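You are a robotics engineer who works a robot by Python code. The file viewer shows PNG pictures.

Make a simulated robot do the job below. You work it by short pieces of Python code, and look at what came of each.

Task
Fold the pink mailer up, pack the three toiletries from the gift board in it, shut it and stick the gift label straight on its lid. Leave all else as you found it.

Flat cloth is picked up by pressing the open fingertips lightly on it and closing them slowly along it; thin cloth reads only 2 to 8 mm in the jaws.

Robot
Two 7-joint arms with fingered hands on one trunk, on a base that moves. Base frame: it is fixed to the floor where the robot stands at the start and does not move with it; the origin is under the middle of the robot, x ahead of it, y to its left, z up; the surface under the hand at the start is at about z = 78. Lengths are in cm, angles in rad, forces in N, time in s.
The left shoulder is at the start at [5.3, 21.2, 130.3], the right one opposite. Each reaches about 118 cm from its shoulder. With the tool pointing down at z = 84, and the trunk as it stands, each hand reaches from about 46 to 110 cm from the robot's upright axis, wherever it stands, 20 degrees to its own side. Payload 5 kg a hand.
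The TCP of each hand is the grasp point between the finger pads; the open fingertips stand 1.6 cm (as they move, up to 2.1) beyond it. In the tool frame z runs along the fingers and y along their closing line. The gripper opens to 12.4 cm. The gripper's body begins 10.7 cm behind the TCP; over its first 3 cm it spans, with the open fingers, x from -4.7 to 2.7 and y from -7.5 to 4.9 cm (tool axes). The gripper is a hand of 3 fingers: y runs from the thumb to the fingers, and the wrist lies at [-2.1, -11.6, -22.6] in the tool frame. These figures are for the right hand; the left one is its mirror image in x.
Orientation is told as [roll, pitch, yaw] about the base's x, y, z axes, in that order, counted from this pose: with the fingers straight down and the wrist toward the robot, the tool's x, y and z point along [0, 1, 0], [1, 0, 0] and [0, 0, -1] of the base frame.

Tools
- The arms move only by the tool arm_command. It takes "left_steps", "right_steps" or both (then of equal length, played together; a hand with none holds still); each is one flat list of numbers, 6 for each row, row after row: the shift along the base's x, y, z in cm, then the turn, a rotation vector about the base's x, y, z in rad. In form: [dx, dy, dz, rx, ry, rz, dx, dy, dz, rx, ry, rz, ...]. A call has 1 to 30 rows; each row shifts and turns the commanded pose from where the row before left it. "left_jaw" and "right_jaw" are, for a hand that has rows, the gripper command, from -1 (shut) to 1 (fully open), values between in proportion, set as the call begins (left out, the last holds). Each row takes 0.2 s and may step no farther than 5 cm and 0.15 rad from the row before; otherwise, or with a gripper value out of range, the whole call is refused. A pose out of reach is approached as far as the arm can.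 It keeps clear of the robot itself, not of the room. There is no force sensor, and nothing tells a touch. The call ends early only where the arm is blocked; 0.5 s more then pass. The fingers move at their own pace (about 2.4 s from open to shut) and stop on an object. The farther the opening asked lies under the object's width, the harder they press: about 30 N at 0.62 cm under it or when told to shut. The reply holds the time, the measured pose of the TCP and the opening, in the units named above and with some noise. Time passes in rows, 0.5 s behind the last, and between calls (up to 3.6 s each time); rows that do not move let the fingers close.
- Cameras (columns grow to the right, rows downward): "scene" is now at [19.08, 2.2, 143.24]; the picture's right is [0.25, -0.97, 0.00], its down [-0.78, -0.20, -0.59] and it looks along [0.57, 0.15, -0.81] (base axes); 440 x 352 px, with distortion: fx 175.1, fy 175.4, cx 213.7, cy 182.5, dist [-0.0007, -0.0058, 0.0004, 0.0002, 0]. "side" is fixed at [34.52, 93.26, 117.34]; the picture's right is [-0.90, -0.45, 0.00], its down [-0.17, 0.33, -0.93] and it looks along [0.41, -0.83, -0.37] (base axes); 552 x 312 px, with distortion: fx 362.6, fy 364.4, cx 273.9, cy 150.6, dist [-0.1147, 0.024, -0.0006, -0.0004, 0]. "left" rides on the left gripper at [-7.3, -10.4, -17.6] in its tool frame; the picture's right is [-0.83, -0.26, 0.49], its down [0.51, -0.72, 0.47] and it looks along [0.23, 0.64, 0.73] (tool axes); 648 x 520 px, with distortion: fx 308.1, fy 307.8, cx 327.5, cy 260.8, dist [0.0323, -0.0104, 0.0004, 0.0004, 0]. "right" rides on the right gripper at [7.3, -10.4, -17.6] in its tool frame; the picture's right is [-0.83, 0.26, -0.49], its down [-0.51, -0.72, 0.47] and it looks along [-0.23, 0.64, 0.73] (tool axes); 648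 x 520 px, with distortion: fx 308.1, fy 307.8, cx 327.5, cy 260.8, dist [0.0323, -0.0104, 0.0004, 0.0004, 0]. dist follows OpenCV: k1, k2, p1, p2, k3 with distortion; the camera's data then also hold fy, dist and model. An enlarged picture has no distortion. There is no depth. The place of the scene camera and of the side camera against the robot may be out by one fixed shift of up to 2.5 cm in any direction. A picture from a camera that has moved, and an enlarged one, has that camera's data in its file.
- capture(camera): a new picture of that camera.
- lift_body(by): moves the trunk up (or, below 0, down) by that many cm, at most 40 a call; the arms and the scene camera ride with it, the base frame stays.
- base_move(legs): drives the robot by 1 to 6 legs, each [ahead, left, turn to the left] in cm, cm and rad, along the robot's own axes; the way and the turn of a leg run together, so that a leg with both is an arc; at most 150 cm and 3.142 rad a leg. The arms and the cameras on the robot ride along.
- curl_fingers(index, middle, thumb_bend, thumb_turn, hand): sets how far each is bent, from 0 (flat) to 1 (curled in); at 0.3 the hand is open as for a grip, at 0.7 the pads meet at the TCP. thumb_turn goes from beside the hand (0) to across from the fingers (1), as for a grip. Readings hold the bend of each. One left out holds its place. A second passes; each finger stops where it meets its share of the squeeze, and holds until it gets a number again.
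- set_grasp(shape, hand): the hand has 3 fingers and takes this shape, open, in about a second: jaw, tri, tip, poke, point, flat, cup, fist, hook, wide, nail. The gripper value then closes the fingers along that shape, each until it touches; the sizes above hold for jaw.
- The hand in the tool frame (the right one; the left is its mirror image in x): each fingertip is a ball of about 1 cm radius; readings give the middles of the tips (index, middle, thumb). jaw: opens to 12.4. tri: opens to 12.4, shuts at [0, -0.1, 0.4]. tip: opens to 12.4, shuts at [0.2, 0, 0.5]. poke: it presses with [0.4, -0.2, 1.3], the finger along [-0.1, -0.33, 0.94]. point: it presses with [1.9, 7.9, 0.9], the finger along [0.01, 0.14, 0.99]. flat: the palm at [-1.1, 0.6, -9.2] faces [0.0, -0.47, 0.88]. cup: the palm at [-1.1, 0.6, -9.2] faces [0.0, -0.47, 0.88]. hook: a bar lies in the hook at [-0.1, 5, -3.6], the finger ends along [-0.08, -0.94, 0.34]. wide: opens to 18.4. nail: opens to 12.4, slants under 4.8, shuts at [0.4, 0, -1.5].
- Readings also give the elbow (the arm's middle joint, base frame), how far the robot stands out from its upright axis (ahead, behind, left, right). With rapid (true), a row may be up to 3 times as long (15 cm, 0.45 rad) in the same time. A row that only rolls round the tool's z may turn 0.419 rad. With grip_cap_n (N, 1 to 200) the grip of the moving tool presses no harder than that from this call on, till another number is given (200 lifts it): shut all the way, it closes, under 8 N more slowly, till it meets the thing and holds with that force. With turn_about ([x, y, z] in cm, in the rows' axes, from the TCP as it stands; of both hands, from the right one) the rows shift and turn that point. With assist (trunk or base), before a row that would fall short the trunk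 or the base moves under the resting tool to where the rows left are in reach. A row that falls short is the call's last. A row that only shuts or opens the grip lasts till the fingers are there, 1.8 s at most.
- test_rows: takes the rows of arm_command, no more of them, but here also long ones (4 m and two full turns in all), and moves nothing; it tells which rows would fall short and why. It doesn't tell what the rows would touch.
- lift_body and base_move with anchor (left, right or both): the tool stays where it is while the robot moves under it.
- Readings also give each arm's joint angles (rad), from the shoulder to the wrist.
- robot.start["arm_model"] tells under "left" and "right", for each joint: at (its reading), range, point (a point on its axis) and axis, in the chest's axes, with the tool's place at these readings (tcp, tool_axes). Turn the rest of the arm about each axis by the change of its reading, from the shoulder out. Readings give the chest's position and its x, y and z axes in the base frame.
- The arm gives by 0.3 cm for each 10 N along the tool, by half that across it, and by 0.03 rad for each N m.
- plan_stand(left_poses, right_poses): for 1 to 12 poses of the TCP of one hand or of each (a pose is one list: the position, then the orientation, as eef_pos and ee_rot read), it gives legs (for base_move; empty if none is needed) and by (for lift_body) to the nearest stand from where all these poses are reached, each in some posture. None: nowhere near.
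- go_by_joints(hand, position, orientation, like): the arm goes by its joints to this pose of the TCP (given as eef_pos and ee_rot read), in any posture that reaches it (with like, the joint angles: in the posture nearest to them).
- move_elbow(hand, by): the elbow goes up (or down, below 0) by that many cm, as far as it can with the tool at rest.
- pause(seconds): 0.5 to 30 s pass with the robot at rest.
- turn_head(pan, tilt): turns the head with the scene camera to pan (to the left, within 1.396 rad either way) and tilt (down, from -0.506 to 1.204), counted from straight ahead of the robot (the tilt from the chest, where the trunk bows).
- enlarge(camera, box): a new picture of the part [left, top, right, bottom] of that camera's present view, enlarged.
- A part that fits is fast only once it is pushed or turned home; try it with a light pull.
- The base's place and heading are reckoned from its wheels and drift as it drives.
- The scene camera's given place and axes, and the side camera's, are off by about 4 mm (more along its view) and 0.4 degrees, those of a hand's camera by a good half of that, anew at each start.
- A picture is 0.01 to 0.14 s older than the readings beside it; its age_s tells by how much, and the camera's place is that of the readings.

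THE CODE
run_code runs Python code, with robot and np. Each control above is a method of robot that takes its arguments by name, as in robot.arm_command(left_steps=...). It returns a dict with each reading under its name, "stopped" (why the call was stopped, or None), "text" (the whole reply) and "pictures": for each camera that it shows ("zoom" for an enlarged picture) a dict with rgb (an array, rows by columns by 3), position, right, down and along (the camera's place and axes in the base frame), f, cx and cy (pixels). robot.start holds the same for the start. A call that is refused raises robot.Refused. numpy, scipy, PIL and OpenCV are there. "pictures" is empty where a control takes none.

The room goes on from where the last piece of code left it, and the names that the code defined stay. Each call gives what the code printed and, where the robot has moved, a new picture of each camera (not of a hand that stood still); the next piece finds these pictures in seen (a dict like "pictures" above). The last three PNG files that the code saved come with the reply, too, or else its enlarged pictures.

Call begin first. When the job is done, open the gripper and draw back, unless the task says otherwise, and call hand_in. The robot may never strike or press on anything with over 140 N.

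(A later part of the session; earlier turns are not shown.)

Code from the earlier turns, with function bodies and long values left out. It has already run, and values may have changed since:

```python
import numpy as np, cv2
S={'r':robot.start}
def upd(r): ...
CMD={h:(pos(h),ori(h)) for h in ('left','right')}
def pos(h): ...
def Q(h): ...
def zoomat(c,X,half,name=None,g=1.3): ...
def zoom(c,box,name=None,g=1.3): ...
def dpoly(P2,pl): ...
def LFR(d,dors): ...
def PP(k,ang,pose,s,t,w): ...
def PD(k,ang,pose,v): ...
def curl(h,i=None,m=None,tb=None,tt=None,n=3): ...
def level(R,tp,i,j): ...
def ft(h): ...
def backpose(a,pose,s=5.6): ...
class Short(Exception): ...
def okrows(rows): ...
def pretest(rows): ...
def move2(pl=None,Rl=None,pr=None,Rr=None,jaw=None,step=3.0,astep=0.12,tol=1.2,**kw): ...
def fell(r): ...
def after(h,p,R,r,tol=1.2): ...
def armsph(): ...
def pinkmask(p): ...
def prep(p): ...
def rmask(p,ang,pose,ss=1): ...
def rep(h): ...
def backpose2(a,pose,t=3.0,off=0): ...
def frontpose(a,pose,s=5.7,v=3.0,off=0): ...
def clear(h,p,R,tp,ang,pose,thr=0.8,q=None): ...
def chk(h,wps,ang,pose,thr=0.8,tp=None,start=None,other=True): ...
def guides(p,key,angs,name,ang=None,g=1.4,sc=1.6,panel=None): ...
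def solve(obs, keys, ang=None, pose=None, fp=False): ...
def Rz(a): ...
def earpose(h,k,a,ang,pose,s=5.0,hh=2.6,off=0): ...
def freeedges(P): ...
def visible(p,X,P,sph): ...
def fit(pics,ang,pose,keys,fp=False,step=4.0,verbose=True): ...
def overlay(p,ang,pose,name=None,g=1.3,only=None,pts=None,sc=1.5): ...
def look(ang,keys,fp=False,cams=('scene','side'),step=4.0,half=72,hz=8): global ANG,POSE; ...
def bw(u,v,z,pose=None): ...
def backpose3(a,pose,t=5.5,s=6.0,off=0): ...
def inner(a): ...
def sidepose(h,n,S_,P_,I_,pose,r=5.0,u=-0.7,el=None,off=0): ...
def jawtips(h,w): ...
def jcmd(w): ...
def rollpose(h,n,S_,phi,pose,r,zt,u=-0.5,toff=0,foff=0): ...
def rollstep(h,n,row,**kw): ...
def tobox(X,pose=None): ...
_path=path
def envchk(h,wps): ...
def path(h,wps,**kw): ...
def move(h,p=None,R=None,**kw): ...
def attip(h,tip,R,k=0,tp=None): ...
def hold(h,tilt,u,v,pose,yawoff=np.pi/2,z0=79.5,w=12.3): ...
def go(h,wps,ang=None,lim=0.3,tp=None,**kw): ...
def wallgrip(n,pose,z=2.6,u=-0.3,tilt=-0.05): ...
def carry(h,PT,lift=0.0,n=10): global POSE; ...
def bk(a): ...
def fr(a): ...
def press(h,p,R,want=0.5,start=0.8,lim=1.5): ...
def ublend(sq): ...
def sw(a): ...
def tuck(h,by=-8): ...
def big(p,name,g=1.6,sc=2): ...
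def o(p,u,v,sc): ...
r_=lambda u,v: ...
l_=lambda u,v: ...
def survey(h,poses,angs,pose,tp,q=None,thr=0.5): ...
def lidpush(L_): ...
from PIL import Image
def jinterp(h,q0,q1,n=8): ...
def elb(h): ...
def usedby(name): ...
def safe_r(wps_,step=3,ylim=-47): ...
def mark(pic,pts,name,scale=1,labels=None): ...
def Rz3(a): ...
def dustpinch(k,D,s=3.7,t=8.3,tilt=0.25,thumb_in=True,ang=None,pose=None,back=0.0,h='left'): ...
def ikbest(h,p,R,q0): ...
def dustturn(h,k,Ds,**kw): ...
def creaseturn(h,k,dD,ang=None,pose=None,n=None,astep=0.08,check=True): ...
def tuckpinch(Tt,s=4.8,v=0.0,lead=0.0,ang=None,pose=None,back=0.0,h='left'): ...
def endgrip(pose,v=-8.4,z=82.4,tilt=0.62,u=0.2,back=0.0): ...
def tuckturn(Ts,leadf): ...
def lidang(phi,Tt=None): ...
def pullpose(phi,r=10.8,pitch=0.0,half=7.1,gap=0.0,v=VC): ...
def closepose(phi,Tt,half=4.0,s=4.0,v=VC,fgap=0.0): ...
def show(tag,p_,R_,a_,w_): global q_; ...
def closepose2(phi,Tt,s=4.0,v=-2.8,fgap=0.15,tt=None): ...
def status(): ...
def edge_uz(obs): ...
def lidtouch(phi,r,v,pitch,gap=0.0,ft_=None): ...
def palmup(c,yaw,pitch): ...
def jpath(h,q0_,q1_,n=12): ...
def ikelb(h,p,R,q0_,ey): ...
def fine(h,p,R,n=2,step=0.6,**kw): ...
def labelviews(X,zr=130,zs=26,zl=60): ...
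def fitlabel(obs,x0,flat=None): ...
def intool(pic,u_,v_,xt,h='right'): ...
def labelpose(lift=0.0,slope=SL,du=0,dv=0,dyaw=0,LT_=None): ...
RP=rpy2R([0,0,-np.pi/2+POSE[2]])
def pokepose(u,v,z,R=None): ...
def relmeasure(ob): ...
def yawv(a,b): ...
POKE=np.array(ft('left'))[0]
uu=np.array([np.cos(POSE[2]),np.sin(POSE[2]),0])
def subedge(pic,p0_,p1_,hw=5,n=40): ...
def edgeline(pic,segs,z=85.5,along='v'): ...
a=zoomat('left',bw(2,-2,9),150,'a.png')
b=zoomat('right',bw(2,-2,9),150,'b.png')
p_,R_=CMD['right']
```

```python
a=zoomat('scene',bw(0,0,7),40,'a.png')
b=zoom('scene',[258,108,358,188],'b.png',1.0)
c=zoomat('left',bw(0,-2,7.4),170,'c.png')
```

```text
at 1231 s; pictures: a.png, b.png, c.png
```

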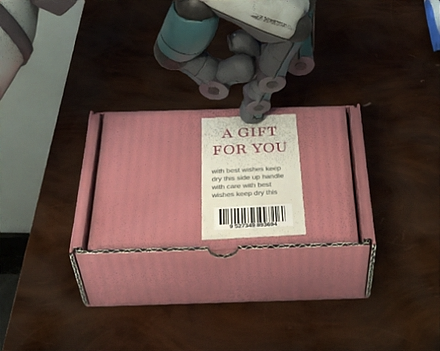

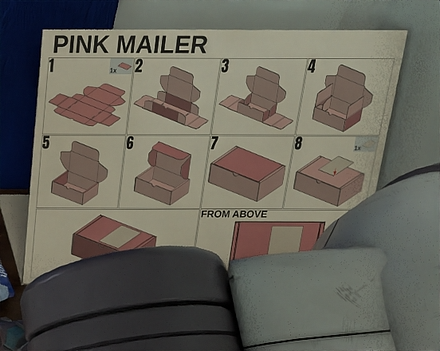

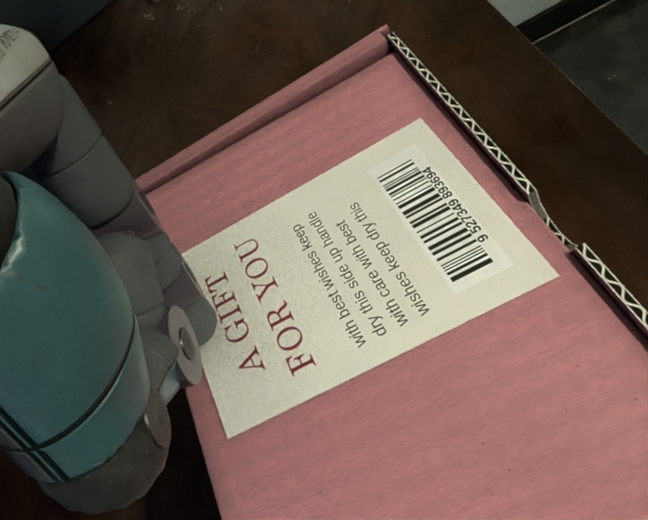

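```python
def zmeas(h='left',n=3):
    zs=[]
    for _ in range(n):
        upd(robot.pause(seconds=0.5)); zs.append(pos(h)-CMD[h][0])
    return np.round(np.mean(zs,0),2)
pl_,Rl_=CMD['left']
print('cmd tip',tobox(pl_+Rl_@POKE))
_path('left',[(pl_+np.array([0,0,-0.25]),Rl_)],step=0.1); print('far',zmeas(),ft('left')[0] if False else S['r']['left_fingertips'][0])
_path('left',[(pl_+np.array([0,0,1.2]),Rl_)],step=0.3); print('free',zmeas(),S['r']['left_fingertips'][0])
path('left',[pokepose(0,-2,9.6)],step=1.5); print('free',zmeas())
c=zoomat('left',bw(0,-2,7.4),170,'c.png')
for z_ in [8.7,8.4,8.15]:
    _path('left',[pokepose(0,-2,z_)],step=0.15); print(z_,zmeas(),S['r']['left_fingertips'][0])
a=zoomat('scene',bw(0,0,7),40,'a.png')
```

```text
cmd tip [ 5.53 -1.89  8.5 ]
err left [-0.13 -0.2   0.41]
far [-0.13 -0.2   0.42] [-0.31, 0.14, 0.48]
free [-0.18 -0.19  0.13] [-0.33, 0.17, 0.36]
free [-0.15  0.01 -0.07]
8.7 [-0.05 -0.05  0.08] [-0.33, 0.17, 0.36]
8.4 [-0.09 -0.05 -0.06] [-0.47, -0.04, 0.32]
8.15 [-0.21 -0.03  0.18] [-0.53, 0.09, 0.41]
at 1247 s; pictures: scene, left, side, c.png, a.png
```

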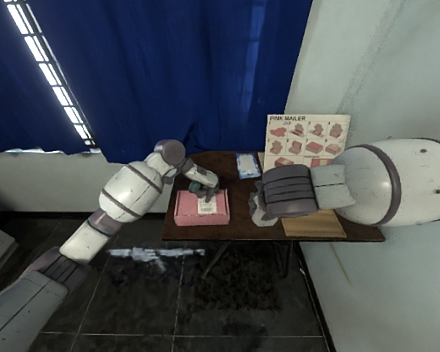

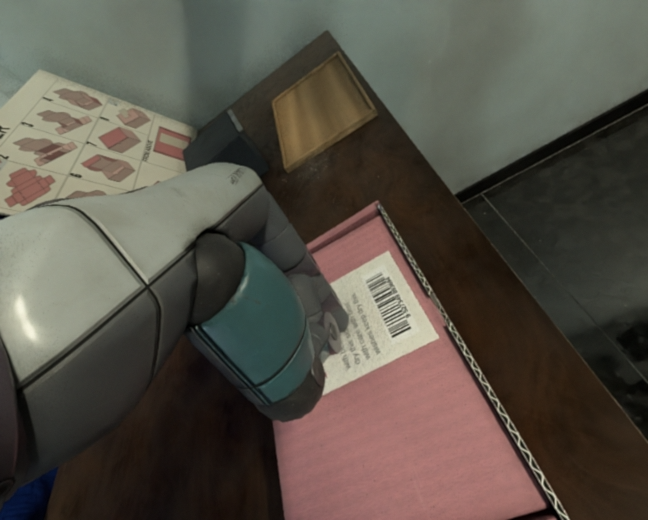

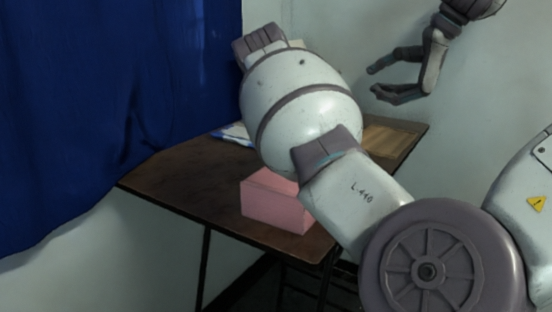

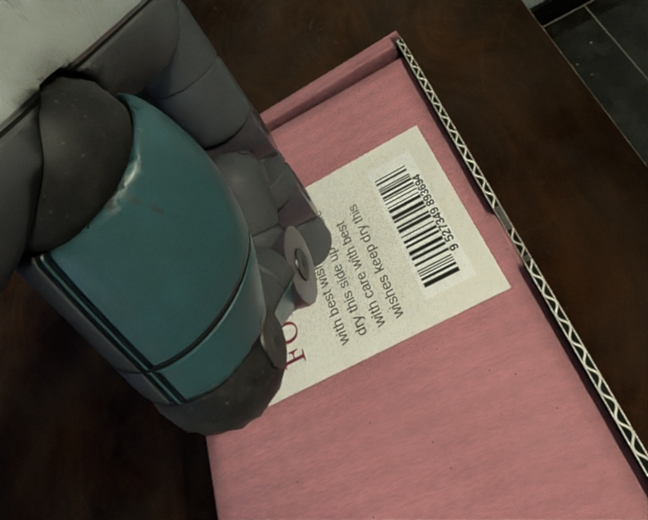

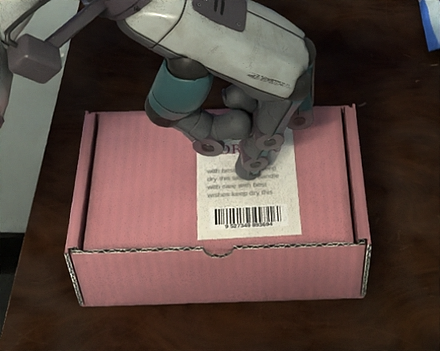

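```python
_path('left',[pokepose(0,-2,7.95)],step=0.1); print('centre',zmeas(n=4))
def presspt(u,v,zl):
    path('left',[pokepose(u,v,9.4)],step=1.5)
    b0=zmeas(n=2)
    _path('left',[pokepose(u,v,8.6)],step=0.4)
    for z_ in zl:
        _path('left',[pokepose(u,v,z_)],step=0.15); e_=zmeas(n=2); print((u,v),z_,'free',b0,'e',e_)
        if e_[2]-b0[2]>0.33: break
    _path('left',[pokepose(u,v,9.4)],step=0.4)
_path('left',[pokepose(0,-2,9.4)],step=0.4)
presspt(-4.0,-2,[8.1,7.9,7.7])
c=zoomat('left',bw(0,-2,7.4),170,'c.png')
a=zoomat('scene',bw(0,0,7),40,'a.png')
```

```text
err left [-0.21 -0.06  0.38]
centre [-0.21 -0.05  0.4 ]
(-4.0, -2) 8.1 free [-0.19 -0.12 -0.15] e [-0.21 -0.18  0.13]
err left [-0.21 -0.16  0.34]
(-4.0, -2) 7.9 free [-0.19 -0.12 -0.15] e [-0.21 -0.17  0.28]
at 1259 s; pictures: scene, left, side, c.png, a.png
```

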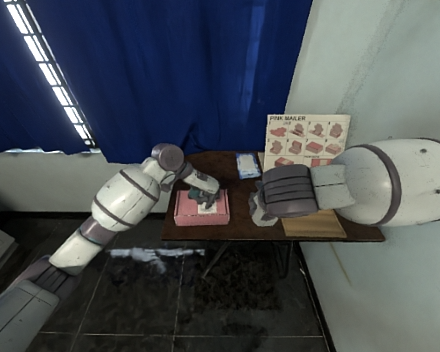

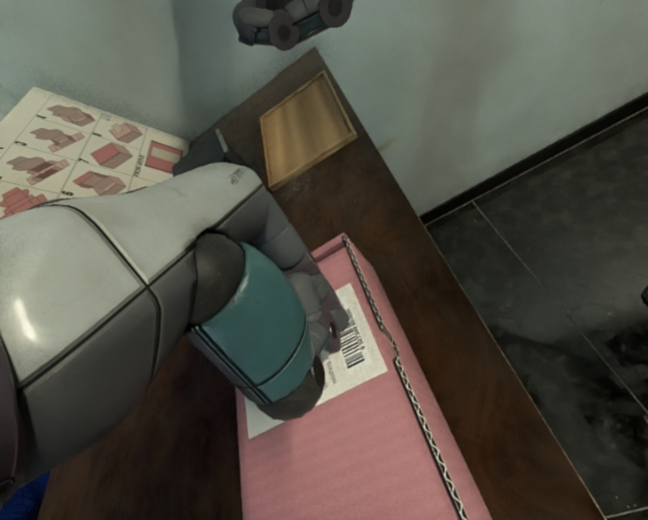

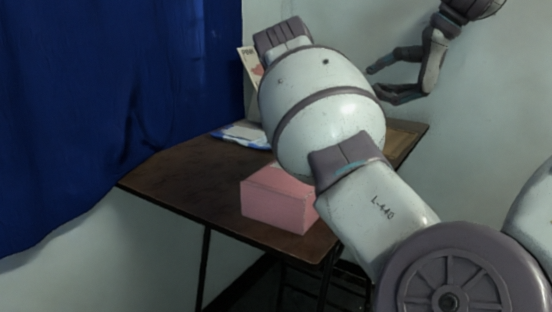

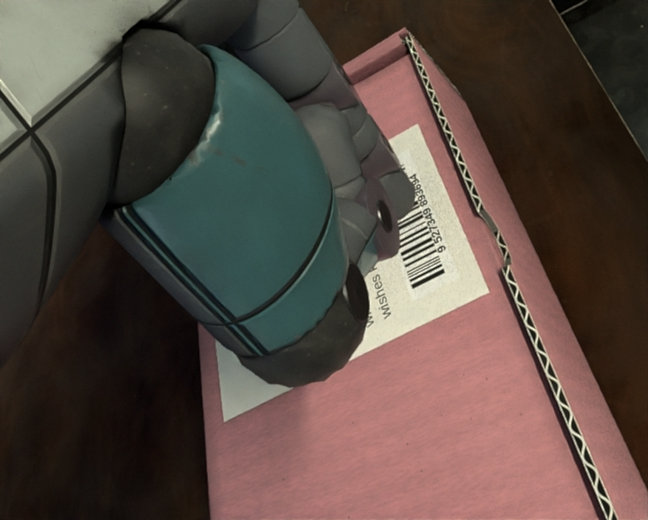

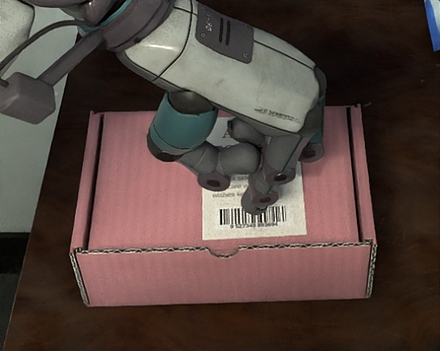

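```python
for (u_,v_,zl_) in [(-4.3,-4.6,[8.1,7.9]),(0,-4.6,[8.2,8.0]),(4.5,-4.6,[8.3,8.15]),(4.5,0.7,[8.3,8.15]),(0,0.7,[8.2,8.0]),(-4.3,0.7,[8.1,7.9])]:
    presspt(u_,v_,zl_)
path('left',[pokepose(-4.3,0.7,12),pokepose(3,6,14)],step=2)
c=zoomat('left',bw(0,-2,7.4),150,'c.png')
a=zoomat('scene',bw(0,0,7),40,'a.png')
```

```text
(-4.3, -4.6) 8.1 free [-0.03 -0.12 -0.09] e [-0.19 -0.04  0.18]
err left [-0.18 -0.1   0.35]
(-4.3, -4.6) 7.9 free [-0.03 -0.12 -0.09] e [-0.16 -0.2   0.2 ]
(0, -4.6) 8.2 free [-0.21 -0.06 -0.1 ] e [-0.   -0.21  0.11]
err left [-0.08 -0.32  0.34]
(0, -4.6) 8.0 free [-0.21 -0.06 -0.1 ] e [-0.08 -0.14  0.34]
(4.5, -4.6) 8.3 free [-0.12 -0.01 -0.16] e [-0.02 -0.07  0.15]
(4.5, -4.6) 8.15 free [-0.12 -0.01 -0.16] e [-0.23 -0.07  0.35]
(4.5, 0.7) 8.3 free [-0.08 -0.06 -0.17] e [-0.12 -0.13  0.12]
err left [-0.17 -0.13  0.41]
(4.5, 0.7) 8.15 free [-0.08 -0.06 -0.17] e [-0.14 -0.08  0.32]
(0, 0.7) 8.2 free [-0.14 -0.02 -0.08] e [-0.17 -0.21  0.11]
err left [-0.13 -0.36  0.31]
(0, 0.7) 8.0 free [-0.14 -0.02 -0.08] e [-0.12 -0.39  0.33]
(-4.3, 0.7) 8.1 free [-0.05 -0.18 -0.07] e [-0.23 -0.25  0.14]
err left [-0.24 -0.23  0.32]
(-4.3, 0.7) 7.9 free [-0.05 -0.18 -0.07] e [-0.25 -0.23  0.32]
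at 1307 s; pictures: scene, left, side, c.png, a.png
```

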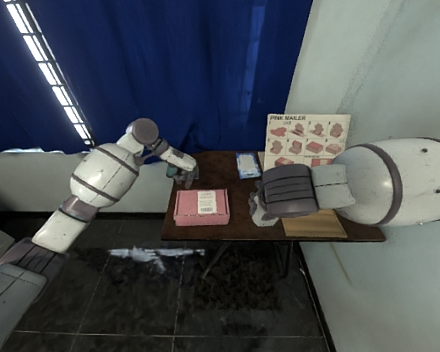

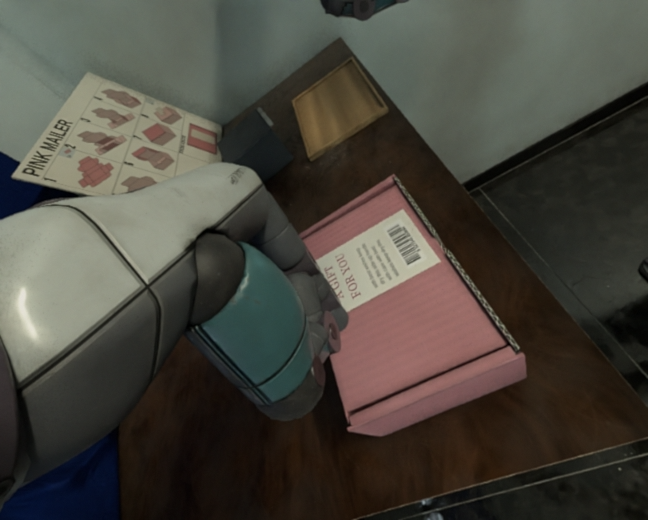

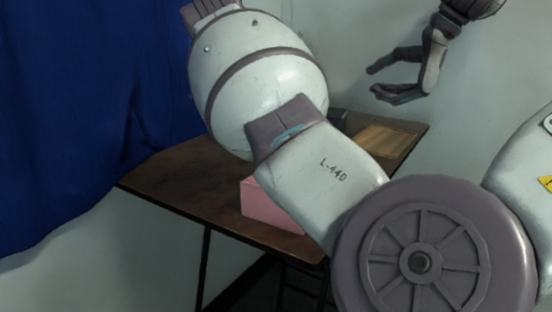

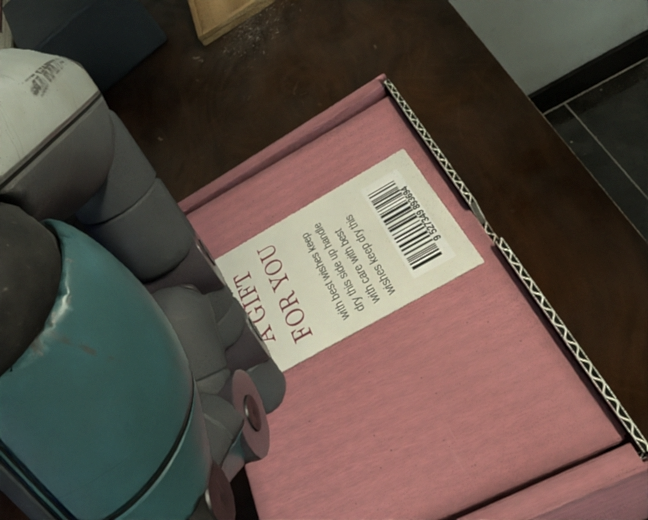

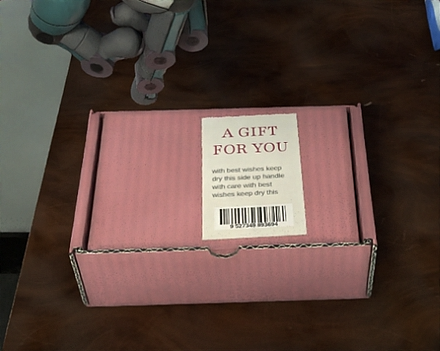

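```python
c0=c; a0=a
path('left',[pokepose(-4.0,-2.5,12),pokepose(-4.0,-2.5,9.2)],step=2)
_path('left',[pokepose(-4.0,-2.5,8.38)],step=0.2); print(zmeas(n=2))
a1=zoomat('scene',bw(0,0,7),40,'a.png')
_path('left',[pokepose(-4.0,-1.6,8.38)],step=0.1); print(zmeas(n=2),S['r']['left_fingertips'][0])
_path('left',[pokepose(-4.0,-1.6,9.4)],step=0.3)
path('left',[pokepose(-4.3,0.7,12),pokepose(3,6,14)],step=2)
c=zoomat('left',bw(0,-2,7.4),150,'c.png')
a=zoomat('scene',bw(0,0,7),40,'b.png')
for nm,pic in [('before',c0),('after',c)]:
    print(nm,'labelL',edgeline(pic,[((292,366),(478,265))],85.45,'u'),'labelR',edgeline(pic,[((225,255),(398,152))],85.45,'u'),'near',edgeline(pic,[((408,156),(480,256))],85.45),'boxR',edgeline(pic,[((190,196),(375,79))],85.6,'u'))
```

```text
[-0.13 -0.18 -0.14]
[-0.11 -0.18 -0.15] [-0.37, 0.22, 0.39]
before labelL (0.46, 1.89, 0.006) labelR (-0.16, -5.68, 0.005) near (1.72, -5.6, 0.005) boxR (0.18, -10.67, 0.011)
after labelL (0.57, 1.98, 0.005) labelR (-0.09, -5.55, 0.005) near (1.73, -5.57, 0.005) boxR (0.38, -10.52, 0.012)
at 1318 s; pictures: scene, side, a.png, c.png, b.png
```

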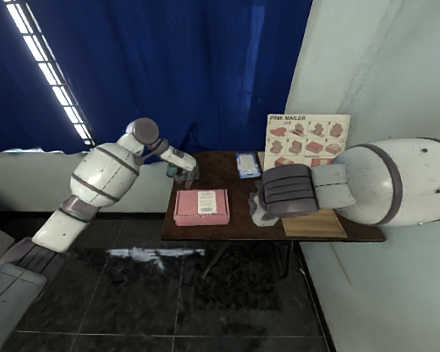

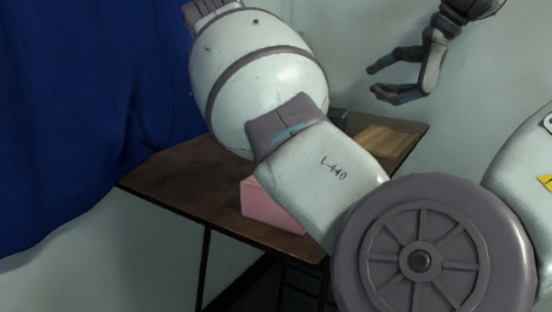

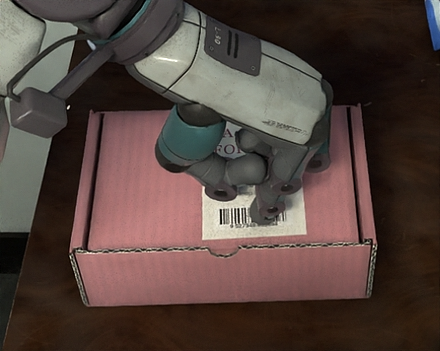

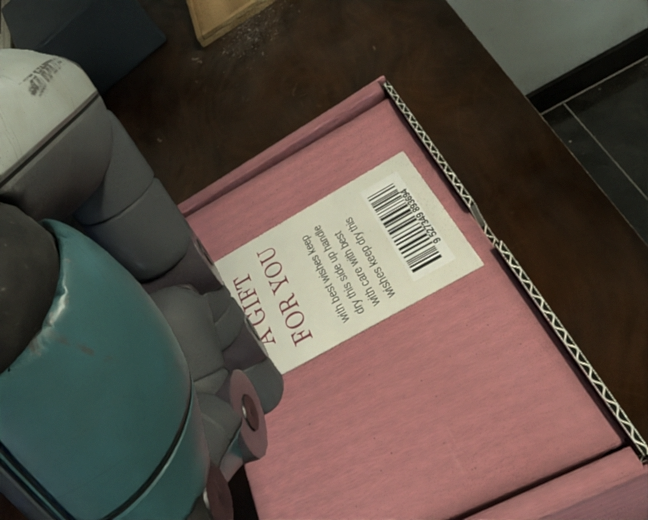

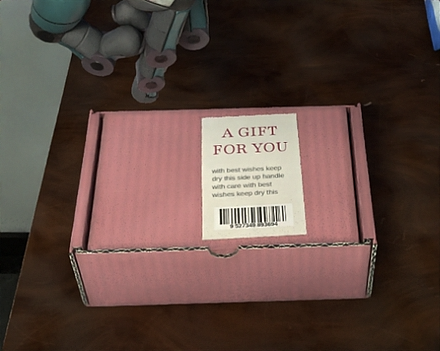

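```python
c0=c
path('left',[pokepose(-4.0,-3.0,12),pokepose(-4.0,-3.0,9.2)],step=2)
_path('left',[pokepose(-4.0,-3.0,8.48)],step=0.2); print(zmeas(n=2))
_path('left',[pokepose(-4.0,-1.7,8.2)],step=0.07); print(zmeas(n=3),S['r']['left_fingertips'][0])
a1=zoomat('scene',bw(0,0,7),40,'a.png')
_path('left',[pokepose(-4.0,-1.7,9.4)],step=0.3); print(zmeas(n=2))
path('left',[pokepose(-4.3,0.7,12),pokepose(3,6,14)],step=2)
c=zoomat('left',bw(0,-2,7.4),150,'c.png')
a=zoomat('scene',bw(0,0,7),40,'b.png')
```

```text
[-0.15 -0.03 -0.06]
[-0.2  -0.01  0.07] [-0.37, 0.22, 0.39]
[-0.13 -0.1   0.02]
at 1331 s; pictures: scene, left, side, a.png, c.png, b.png
```

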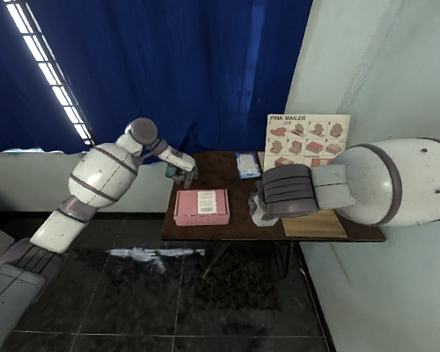

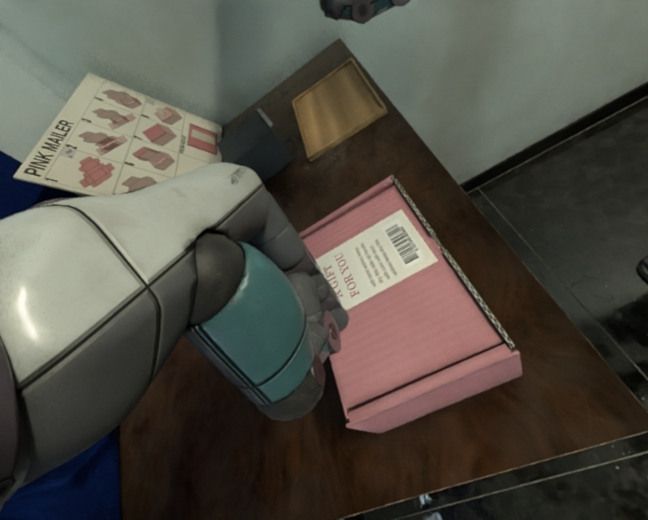

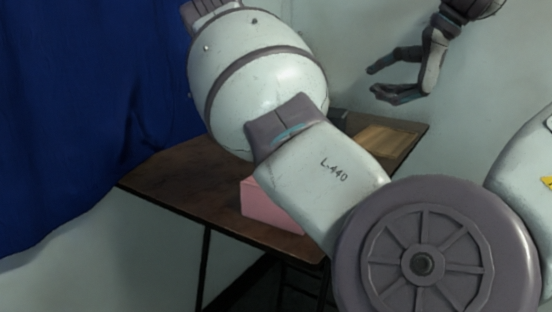

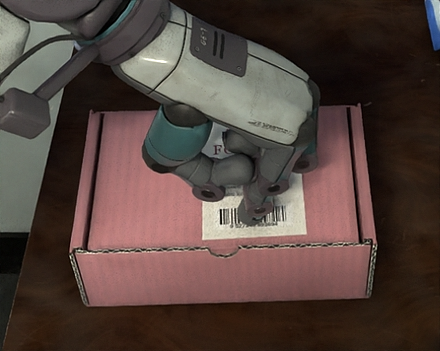

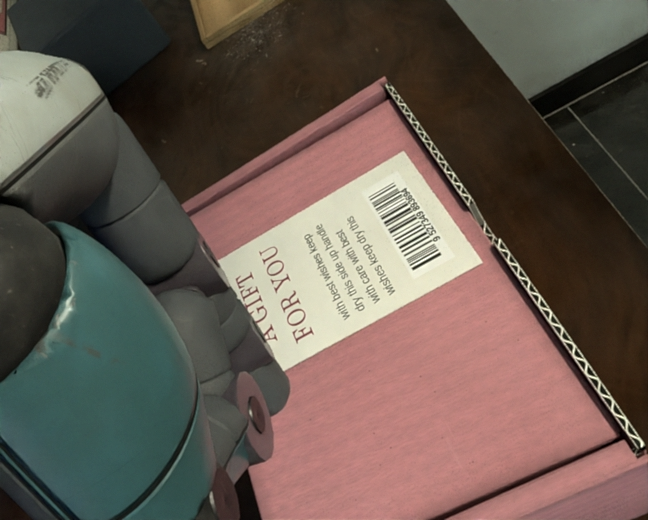

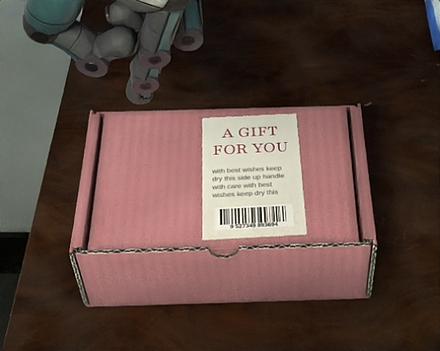

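```python
a0=a
path('left',[pokepose(-4.0,-3.0,12),pokepose(-4.0,-3.0,9.2)],step=2)
_path('left',[pokepose(-4.0,-3.0,8.32)],step=0.2); print(zmeas(n=2))
_path('left',[pokepose(-4.0,-1.9,8.08)],step=0.07); print(zmeas(n=3),S['r']['left_fingertips'][0])
a1=zoomat('scene',bw(0,0,7),40,'a.png')
_path('left',[pokepose(-4.0,-1.9,9.4)],step=0.3); print(zmeas(n=2))
path('left',[pokepose(-4.3,0.7,12),pokepose(3,6,14)],step=2)
c=zoomat('left',bw(0,-2,7.4),150,'c.png')
a=zoomat('scene',bw(0,0,7),40,'b.png')
```

```text
[-0.21  0.1   0.07]
[-0.24  0.05  0.1 ] [-0.52, 0.07, 0.47]
[-0.3  -0.17  0.08]
at 1345 s; pictures: scene, side, a.png, c.png, b.png
```

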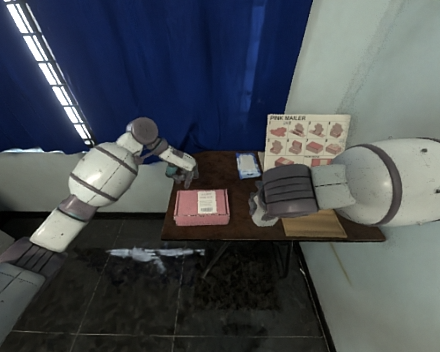

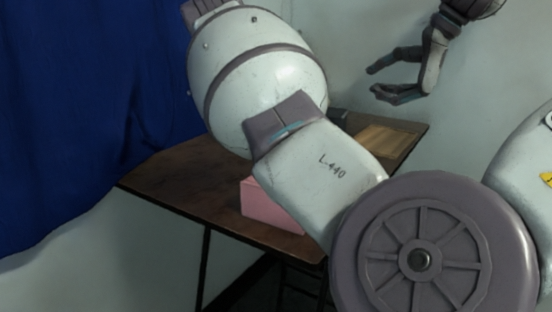

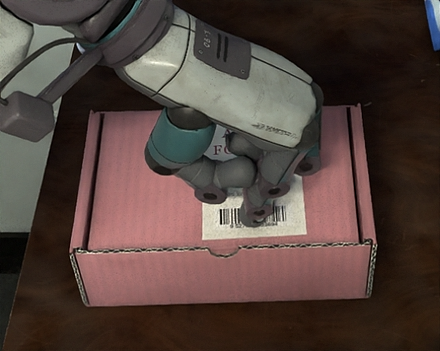

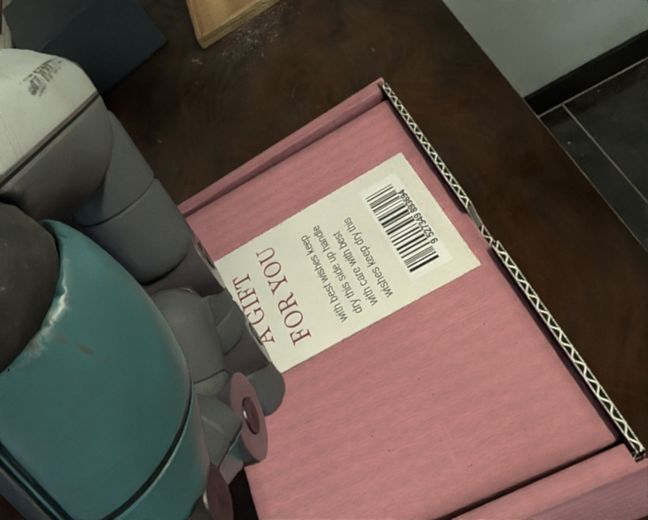

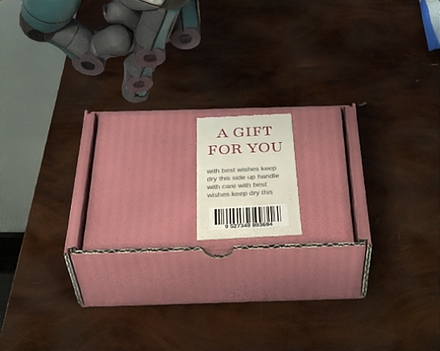

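```python
ZB=[165,178,245,242]
a0=zoom('scene',ZB,'a0.png',1.3)
path('left',[pokepose(-4.0,-3.0,12),pokepose(-4.0,-3.0,9.2)],step=2)
_path('left',[pokepose(-4.0,-3.0,8.3)],step=0.2); print(zmeas(n=2))
_path('left',[pokepose(-4.0,-2.6,8.0)],step=0.05); print(zmeas(n=3),S['r']['left_fingertips'][0])
_path('left',[pokepose(-4.0,-1.8,7.95)],step=0.07); print(zmeas(n=3),S['r']['left_fingertips'][0])
a1=zoom('scene',ZB,'a.png',1.3)
_path('left',[pokepose(-4.0,-1.8,9.4)],step=0.3); print(zmeas(n=2))
path('left',[pokepose(-4.3,0.7,12),pokepose(3,6,14)],step=2)
c=zoomat('left',bw(0,-2,7.4),150,'c.png')
a=zoom('scene',ZB,'b.png',1.3)
im=np.hstack([a0['rgb'],a['rgb']]); Image.fromarray(im).save('b.png')
```

```text
Traceback (most recent call last):
  File "code51", line 2, in bw
    def bw(u,v,z,pose=None): return PP('base',{},pose or POSE,u,v,z)
                                    ~~^^^^^^^^^^^^^^^^^^^^^^^^^^^^^^
  File "code30", line 67, in PP
    F=panels(ang,pose)[k][0]; return F[:3,:3]@np.array([s,t,w],float)+F[:3,3]
      ~~~~~~^^^^^^^^^^
  File "code30", line 10, in panels
    Bs=T4(rotm([0,0,1],yaw),[cx,cy,ZB])
  File "code30", line 3, in T4
    def T4(R,t): M=np.eye(4);M[:3,:3]=R;M[:3,3]=t;return M
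                                        ~^^^^^^
ValueError: setting an array element with a sequence. The requested array would exceed the maximum number of dimension of 1.
at 1345 s; pictures: a0.png
```

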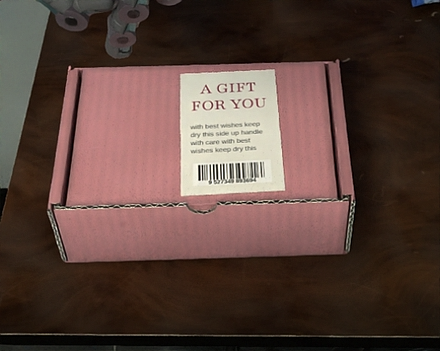

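```python
ZB=78.15
print(pokepose(3,6,14)[0],CMD['left'][0])
assert np.linalg.norm(pokepose(3,6,14)[0]-CMD['left'][0])<0.05
zbox_=[165,172,245,236]
a0=zoom('scene',zbox_,None,1.3)
path('left',[pokepose(-4.0,-3.0,12),pokepose(-4.0,-3.0,9.2)],step=2)
_path('left',[pokepose(-4.0,-3.0,8.3)],step=0.2); print(zmeas(n=2))
_path('left',[pokepose(-4.0,-2.6,8.0)],step=0.05); print(zmeas(n=3),S['r']['left_fingertips'][0])
_path('left',[pokepose(-4.0,-1.8,7.95)],step=0.07); print(zmeas(n=3),S['r']['left_fingertips'][0])
a1=zoom('scene',zbox_,'a.png',1.3)
_path('left',[pokepose(-4.0,-1.8,9.4)],step=0.3); print(zmeas(n=2))
path('left',[pokepose(-4.3,0.7,12),pokepose(3,6,14)],step=2)
c=zoomat('left',bw(0,-2,7.4),150,'c.png')
a=zoom('scene',zbox_,None,1.3)
import PIL.Image
PIL.Image.fromarray(np.hstack([a0['rgb'],a['rgb']])).save('b.png')
```

```text
[68.94 12.39 92.53] [68.94 12.39 92.53]
[-0.28  0.02  0.12]
[-0.35  0.04  0.29] [-0.42, 0.25, 0.43]
err left [-0.43  0.07  0.18]
[-0.46  0.01  0.19] [-0.42, 0.2, 0.41]
err left [-0.5   0.14  0.23]
[-0.52  0.13  0.22]
err left [-0.39  0.11  0.15]
at 1362 s; pictures: scene, side, a.png, c.png, b.png
```

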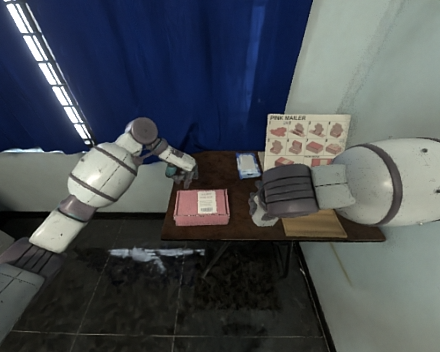

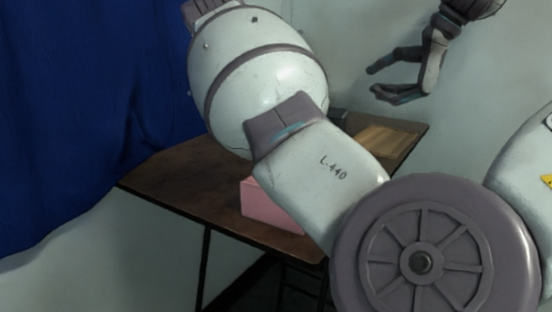

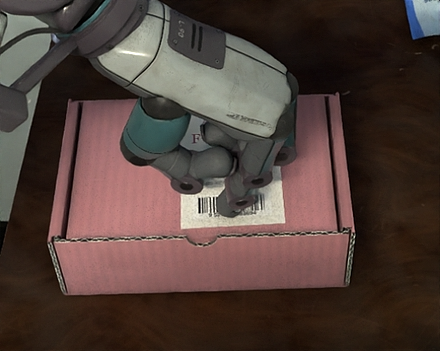

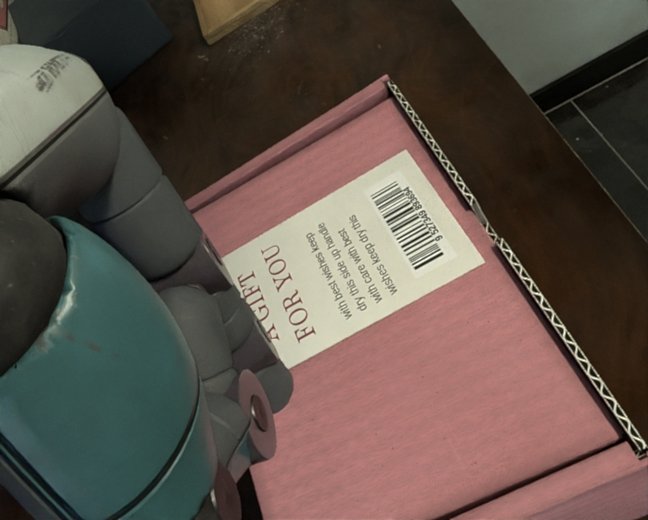

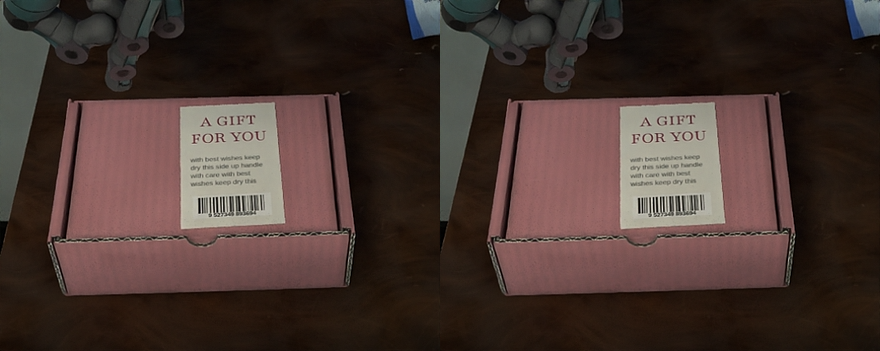

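```python
e0=zmeas(n=4); print(e0)
CMD['left']=(CMD['left'][0]+e0,CMD['left'][1])
path('left',[pokepose(-3.5,-3.0,12),pokepose(-3.5,-3.0,9.0)],step=2)
b0=zmeas(n=3); print('free',b0)
zc_=None
for z_ in [8.5,8.35,8.2,8.1,8.0,7.9,7.8]:
    _path('left',[pokepose(-3.5,-3.0,z_)],step=0.2); e_=zmeas(n=3); print(z_,e_,S['r']['left_fingertips'][0])
    if e_[2]-b0[2]>0.2: zc_=z_; break
a0=zoom('scene',zbox_,None,1.3); l0=zoom('left',[280,230,460,375],None,1.3)
if zc_:
    _path('left',[pokepose(-3.5,-2.1,zc_)],step=0.08); print('after drag',zmeas(n=3),S['r']['left_fingertips'][0])
a1=zoom('scene',zbox_,None,1.3); l1=zoom('left',[280,230,460,375],None,1.3)
PIL.Image.fromarray(np.hstack([a0['rgb'],a1['rgb']])).save('b.png')
PIL.Image.fromarray(np.hstack([l0['rgb'],l1['rgb']])).save('c.png')
```

```text
[-0.38  0.02  0.15]
free [-0.06 -0.11 -0.11]
8.5 [-0.03  0.16 -0.01] [-0.45, 0.12, 0.44]
8.35 [-0.01  0.1  -0.04] [-0.45, 0.12, 0.44]
8.2 [0.02 0.06 0.08] [-0.45, 0.12, 0.44]
8.1 [ 0.02 -0.04  0.12] [-0.34, 0.2, 0.39]
after drag [-0.03  0.    0.18] [-0.57, 0.15, 0.39]
at 1380 s; pictures: scene, left, side, b.png, c.png
```

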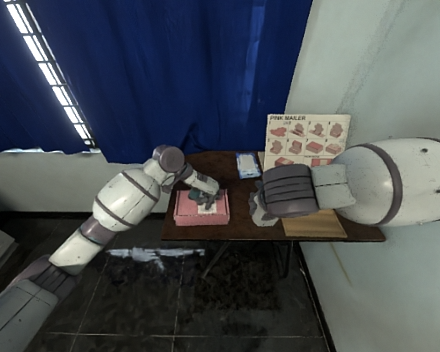

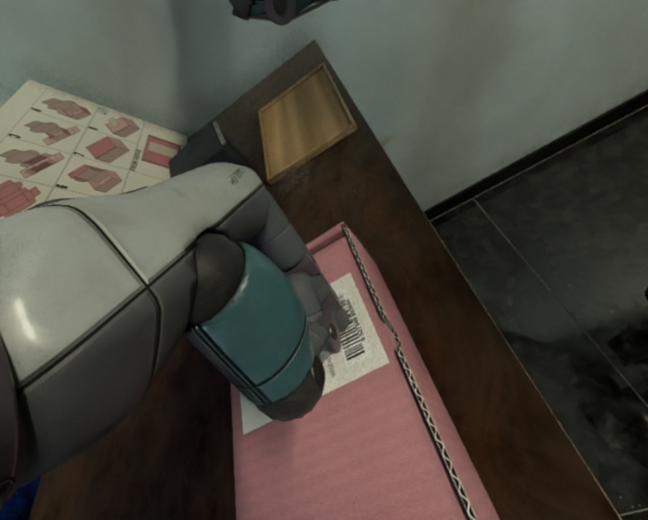

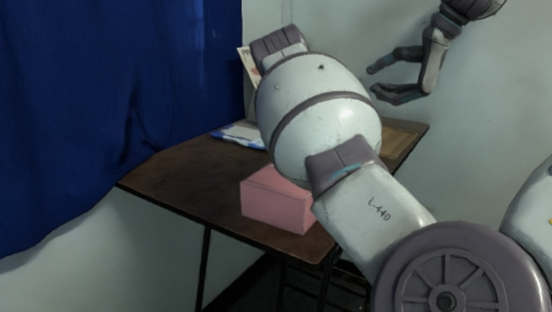

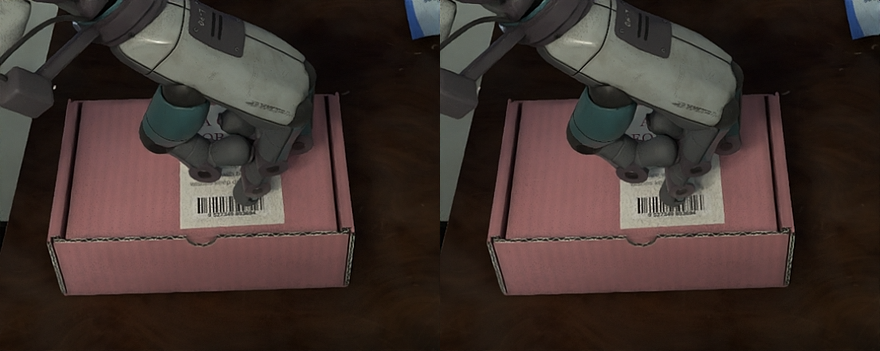

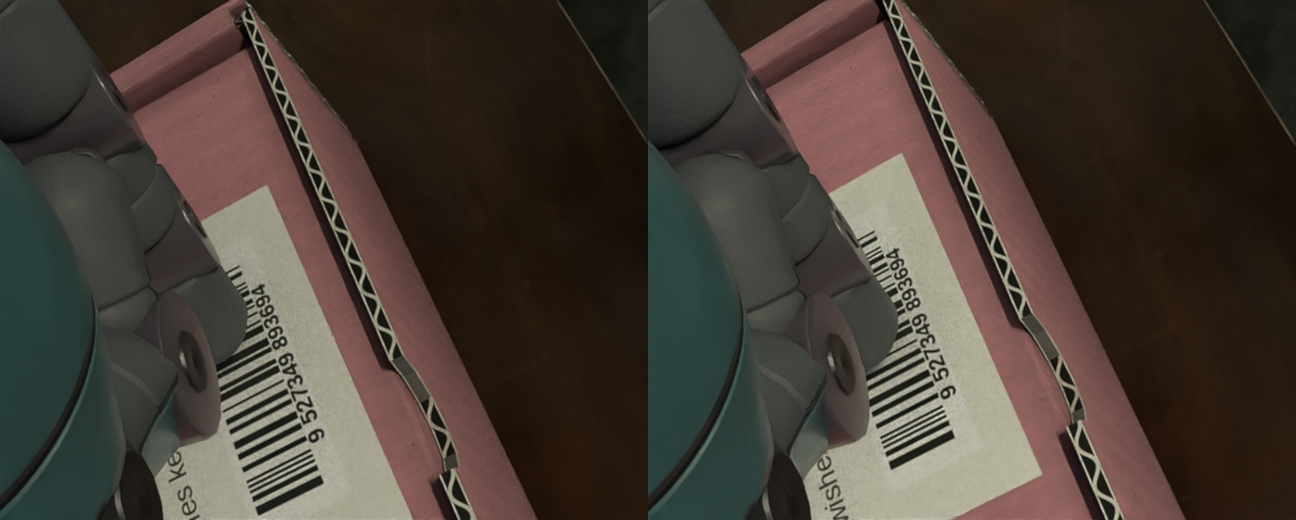

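```python
_path('left',[pokepose(-3.5,-2.1,7.88)],step=0.1); print(zmeas(n=3),S['r']['left_fingertips'][0])
a0=zoom('scene',zbox_,None,1.3); l0=zoom('left',[280,230,460,375],None,1.3)
_path('left',[pokepose(-3.5,-1.4,7.88)],step=0.07); print('after drag',zmeas(n=3),S['r']['left_fingertips'][0])
a1=zoom('scene',zbox_,None,1.3); l1=zoom('left',[280,230,460,375],None,1.3)
PIL.Image.fromarray(np.hstack([a0['rgb'],a1['rgb']])).save('b.png')
PIL.Image.fromarray(np.hstack([l0['rgb'],l1['rgb']])).save('c.png')
```

```text
[0.   0.04 0.3 ] [-0.49, 0.04, 0.41]
after drag [-0.08 -0.03  0.27] [-0.5, -0.16, 0.23]
at 1386 s; pictures: scene, left, side, b.png, c.png
```

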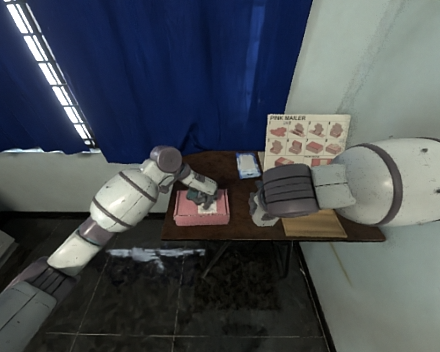

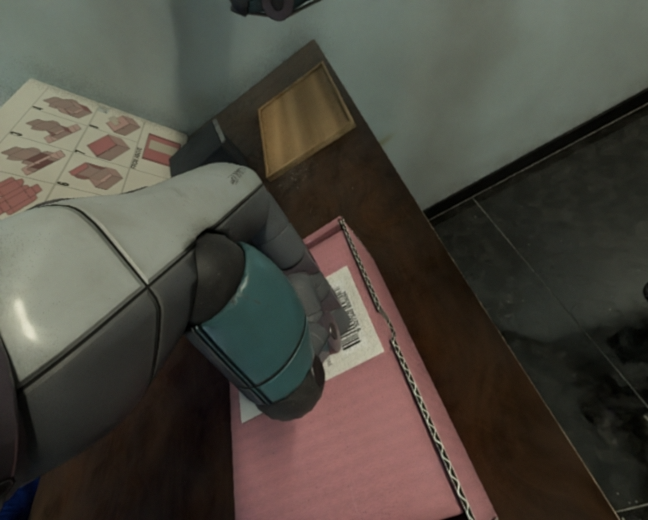

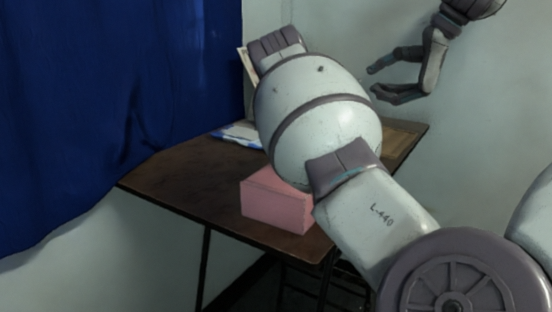

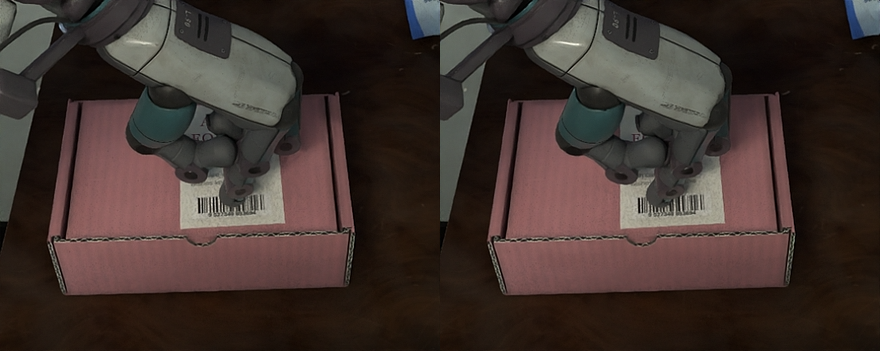

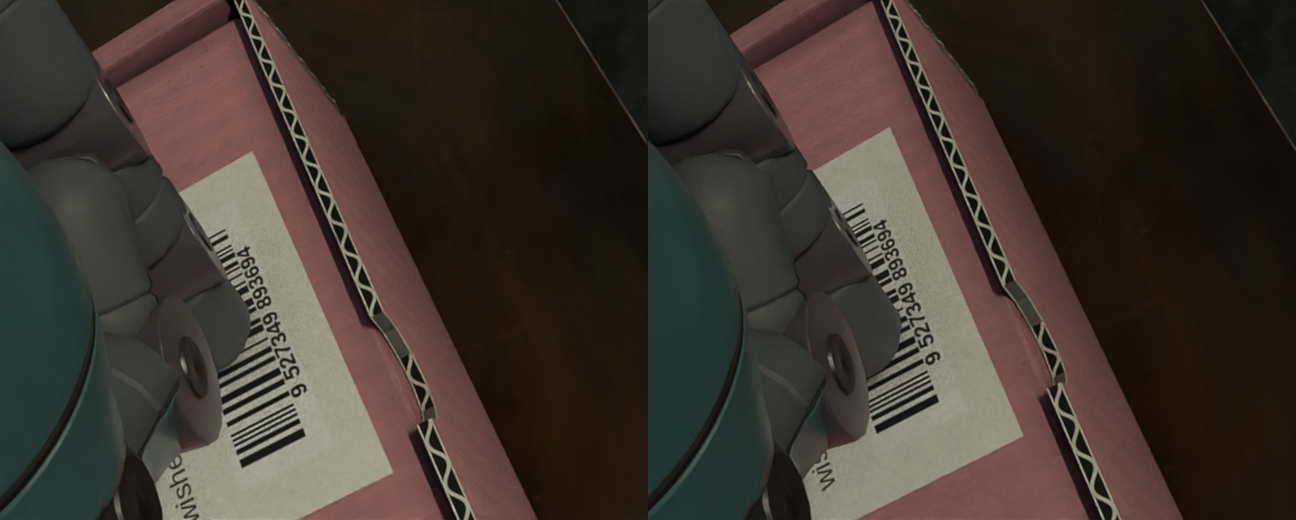

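```python
def zr_(u): return 8.0+(u+4)*0.022
_path('left',[pokepose(-3.5,-1.4,9.2)],step=0.3)
for u_ in [-4.5,-2.2]:
    path('left',[pokepose(u_,-4.8,9.2)],step=1.5)
    _path('left',[pokepose(u_,-4.8,zr_(u_))],step=0.3)
    _path('left',[pokepose(u_,0.9,zr_(u_))],step=0.4); print(u_,zmeas(n=1))
    _path('left',[pokepose(u_,0.9,9.2)],step=0.4)
a1=zoom('scene',zbox_,'a.png',1.3)
```

```text
-4.5 [0.07 0.05 0.19]
-2.2 [ 0.04 -0.14  0.23]
at 1403 s; pictures: scene, left, side, a.png
```

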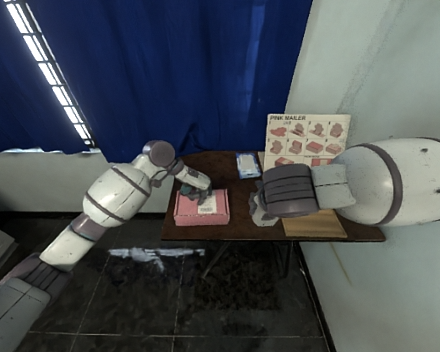

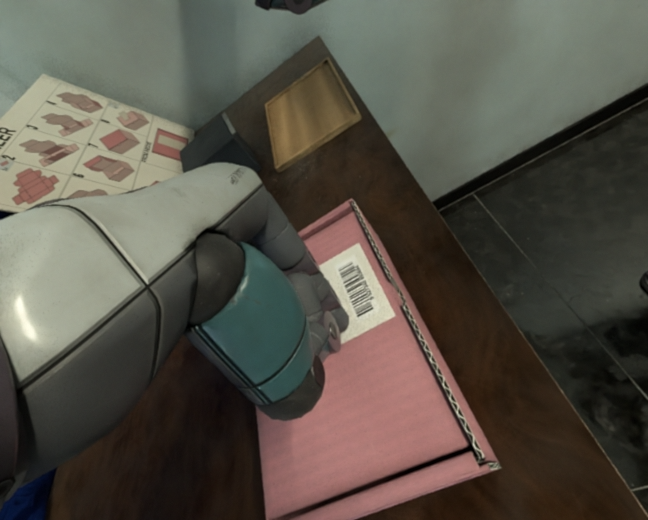

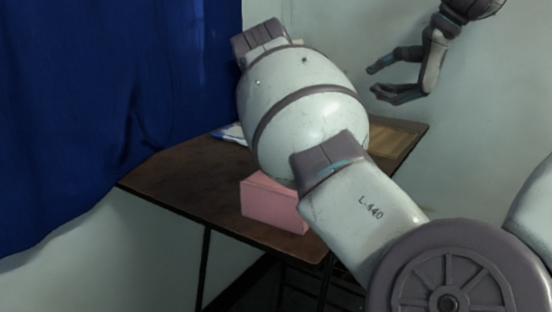

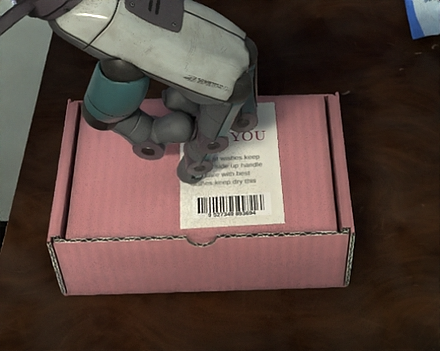

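```python
for u_ in [0,2.3,4.6]:
    path('left',[pokepose(u_,-4.8,9.2)],step=1.5)
    _path('left',[pokepose(u_,-4.8,zr_(u_))],step=0.3)
    _path('left',[pokepose(u_,0.9,zr_(u_))],step=0.4); print(u_,zmeas(n=1))
    _path('left',[pokepose(u_,0.9,9.2)],step=0.4)
path('left',[pokepose(4.6,0.9,13),pokepose(3,8,16)],step=2)
a1=zoom('scene',zbox_,'a.png',1.3)
c=zoomat('left',bw(0,0,7.4),150,'c.png')
```

```text
err left [0.29 0.16 0.24]
0 [-0.    0.26  0.22]
2.3 [ 0.33  0.1  -0.09]
4.6 [ 0.2  -0.08  0.25]
err left [ 0.43  0.22 -0.08]
at 1427 s; pictures: scene, left, side, a.png, c.png
```

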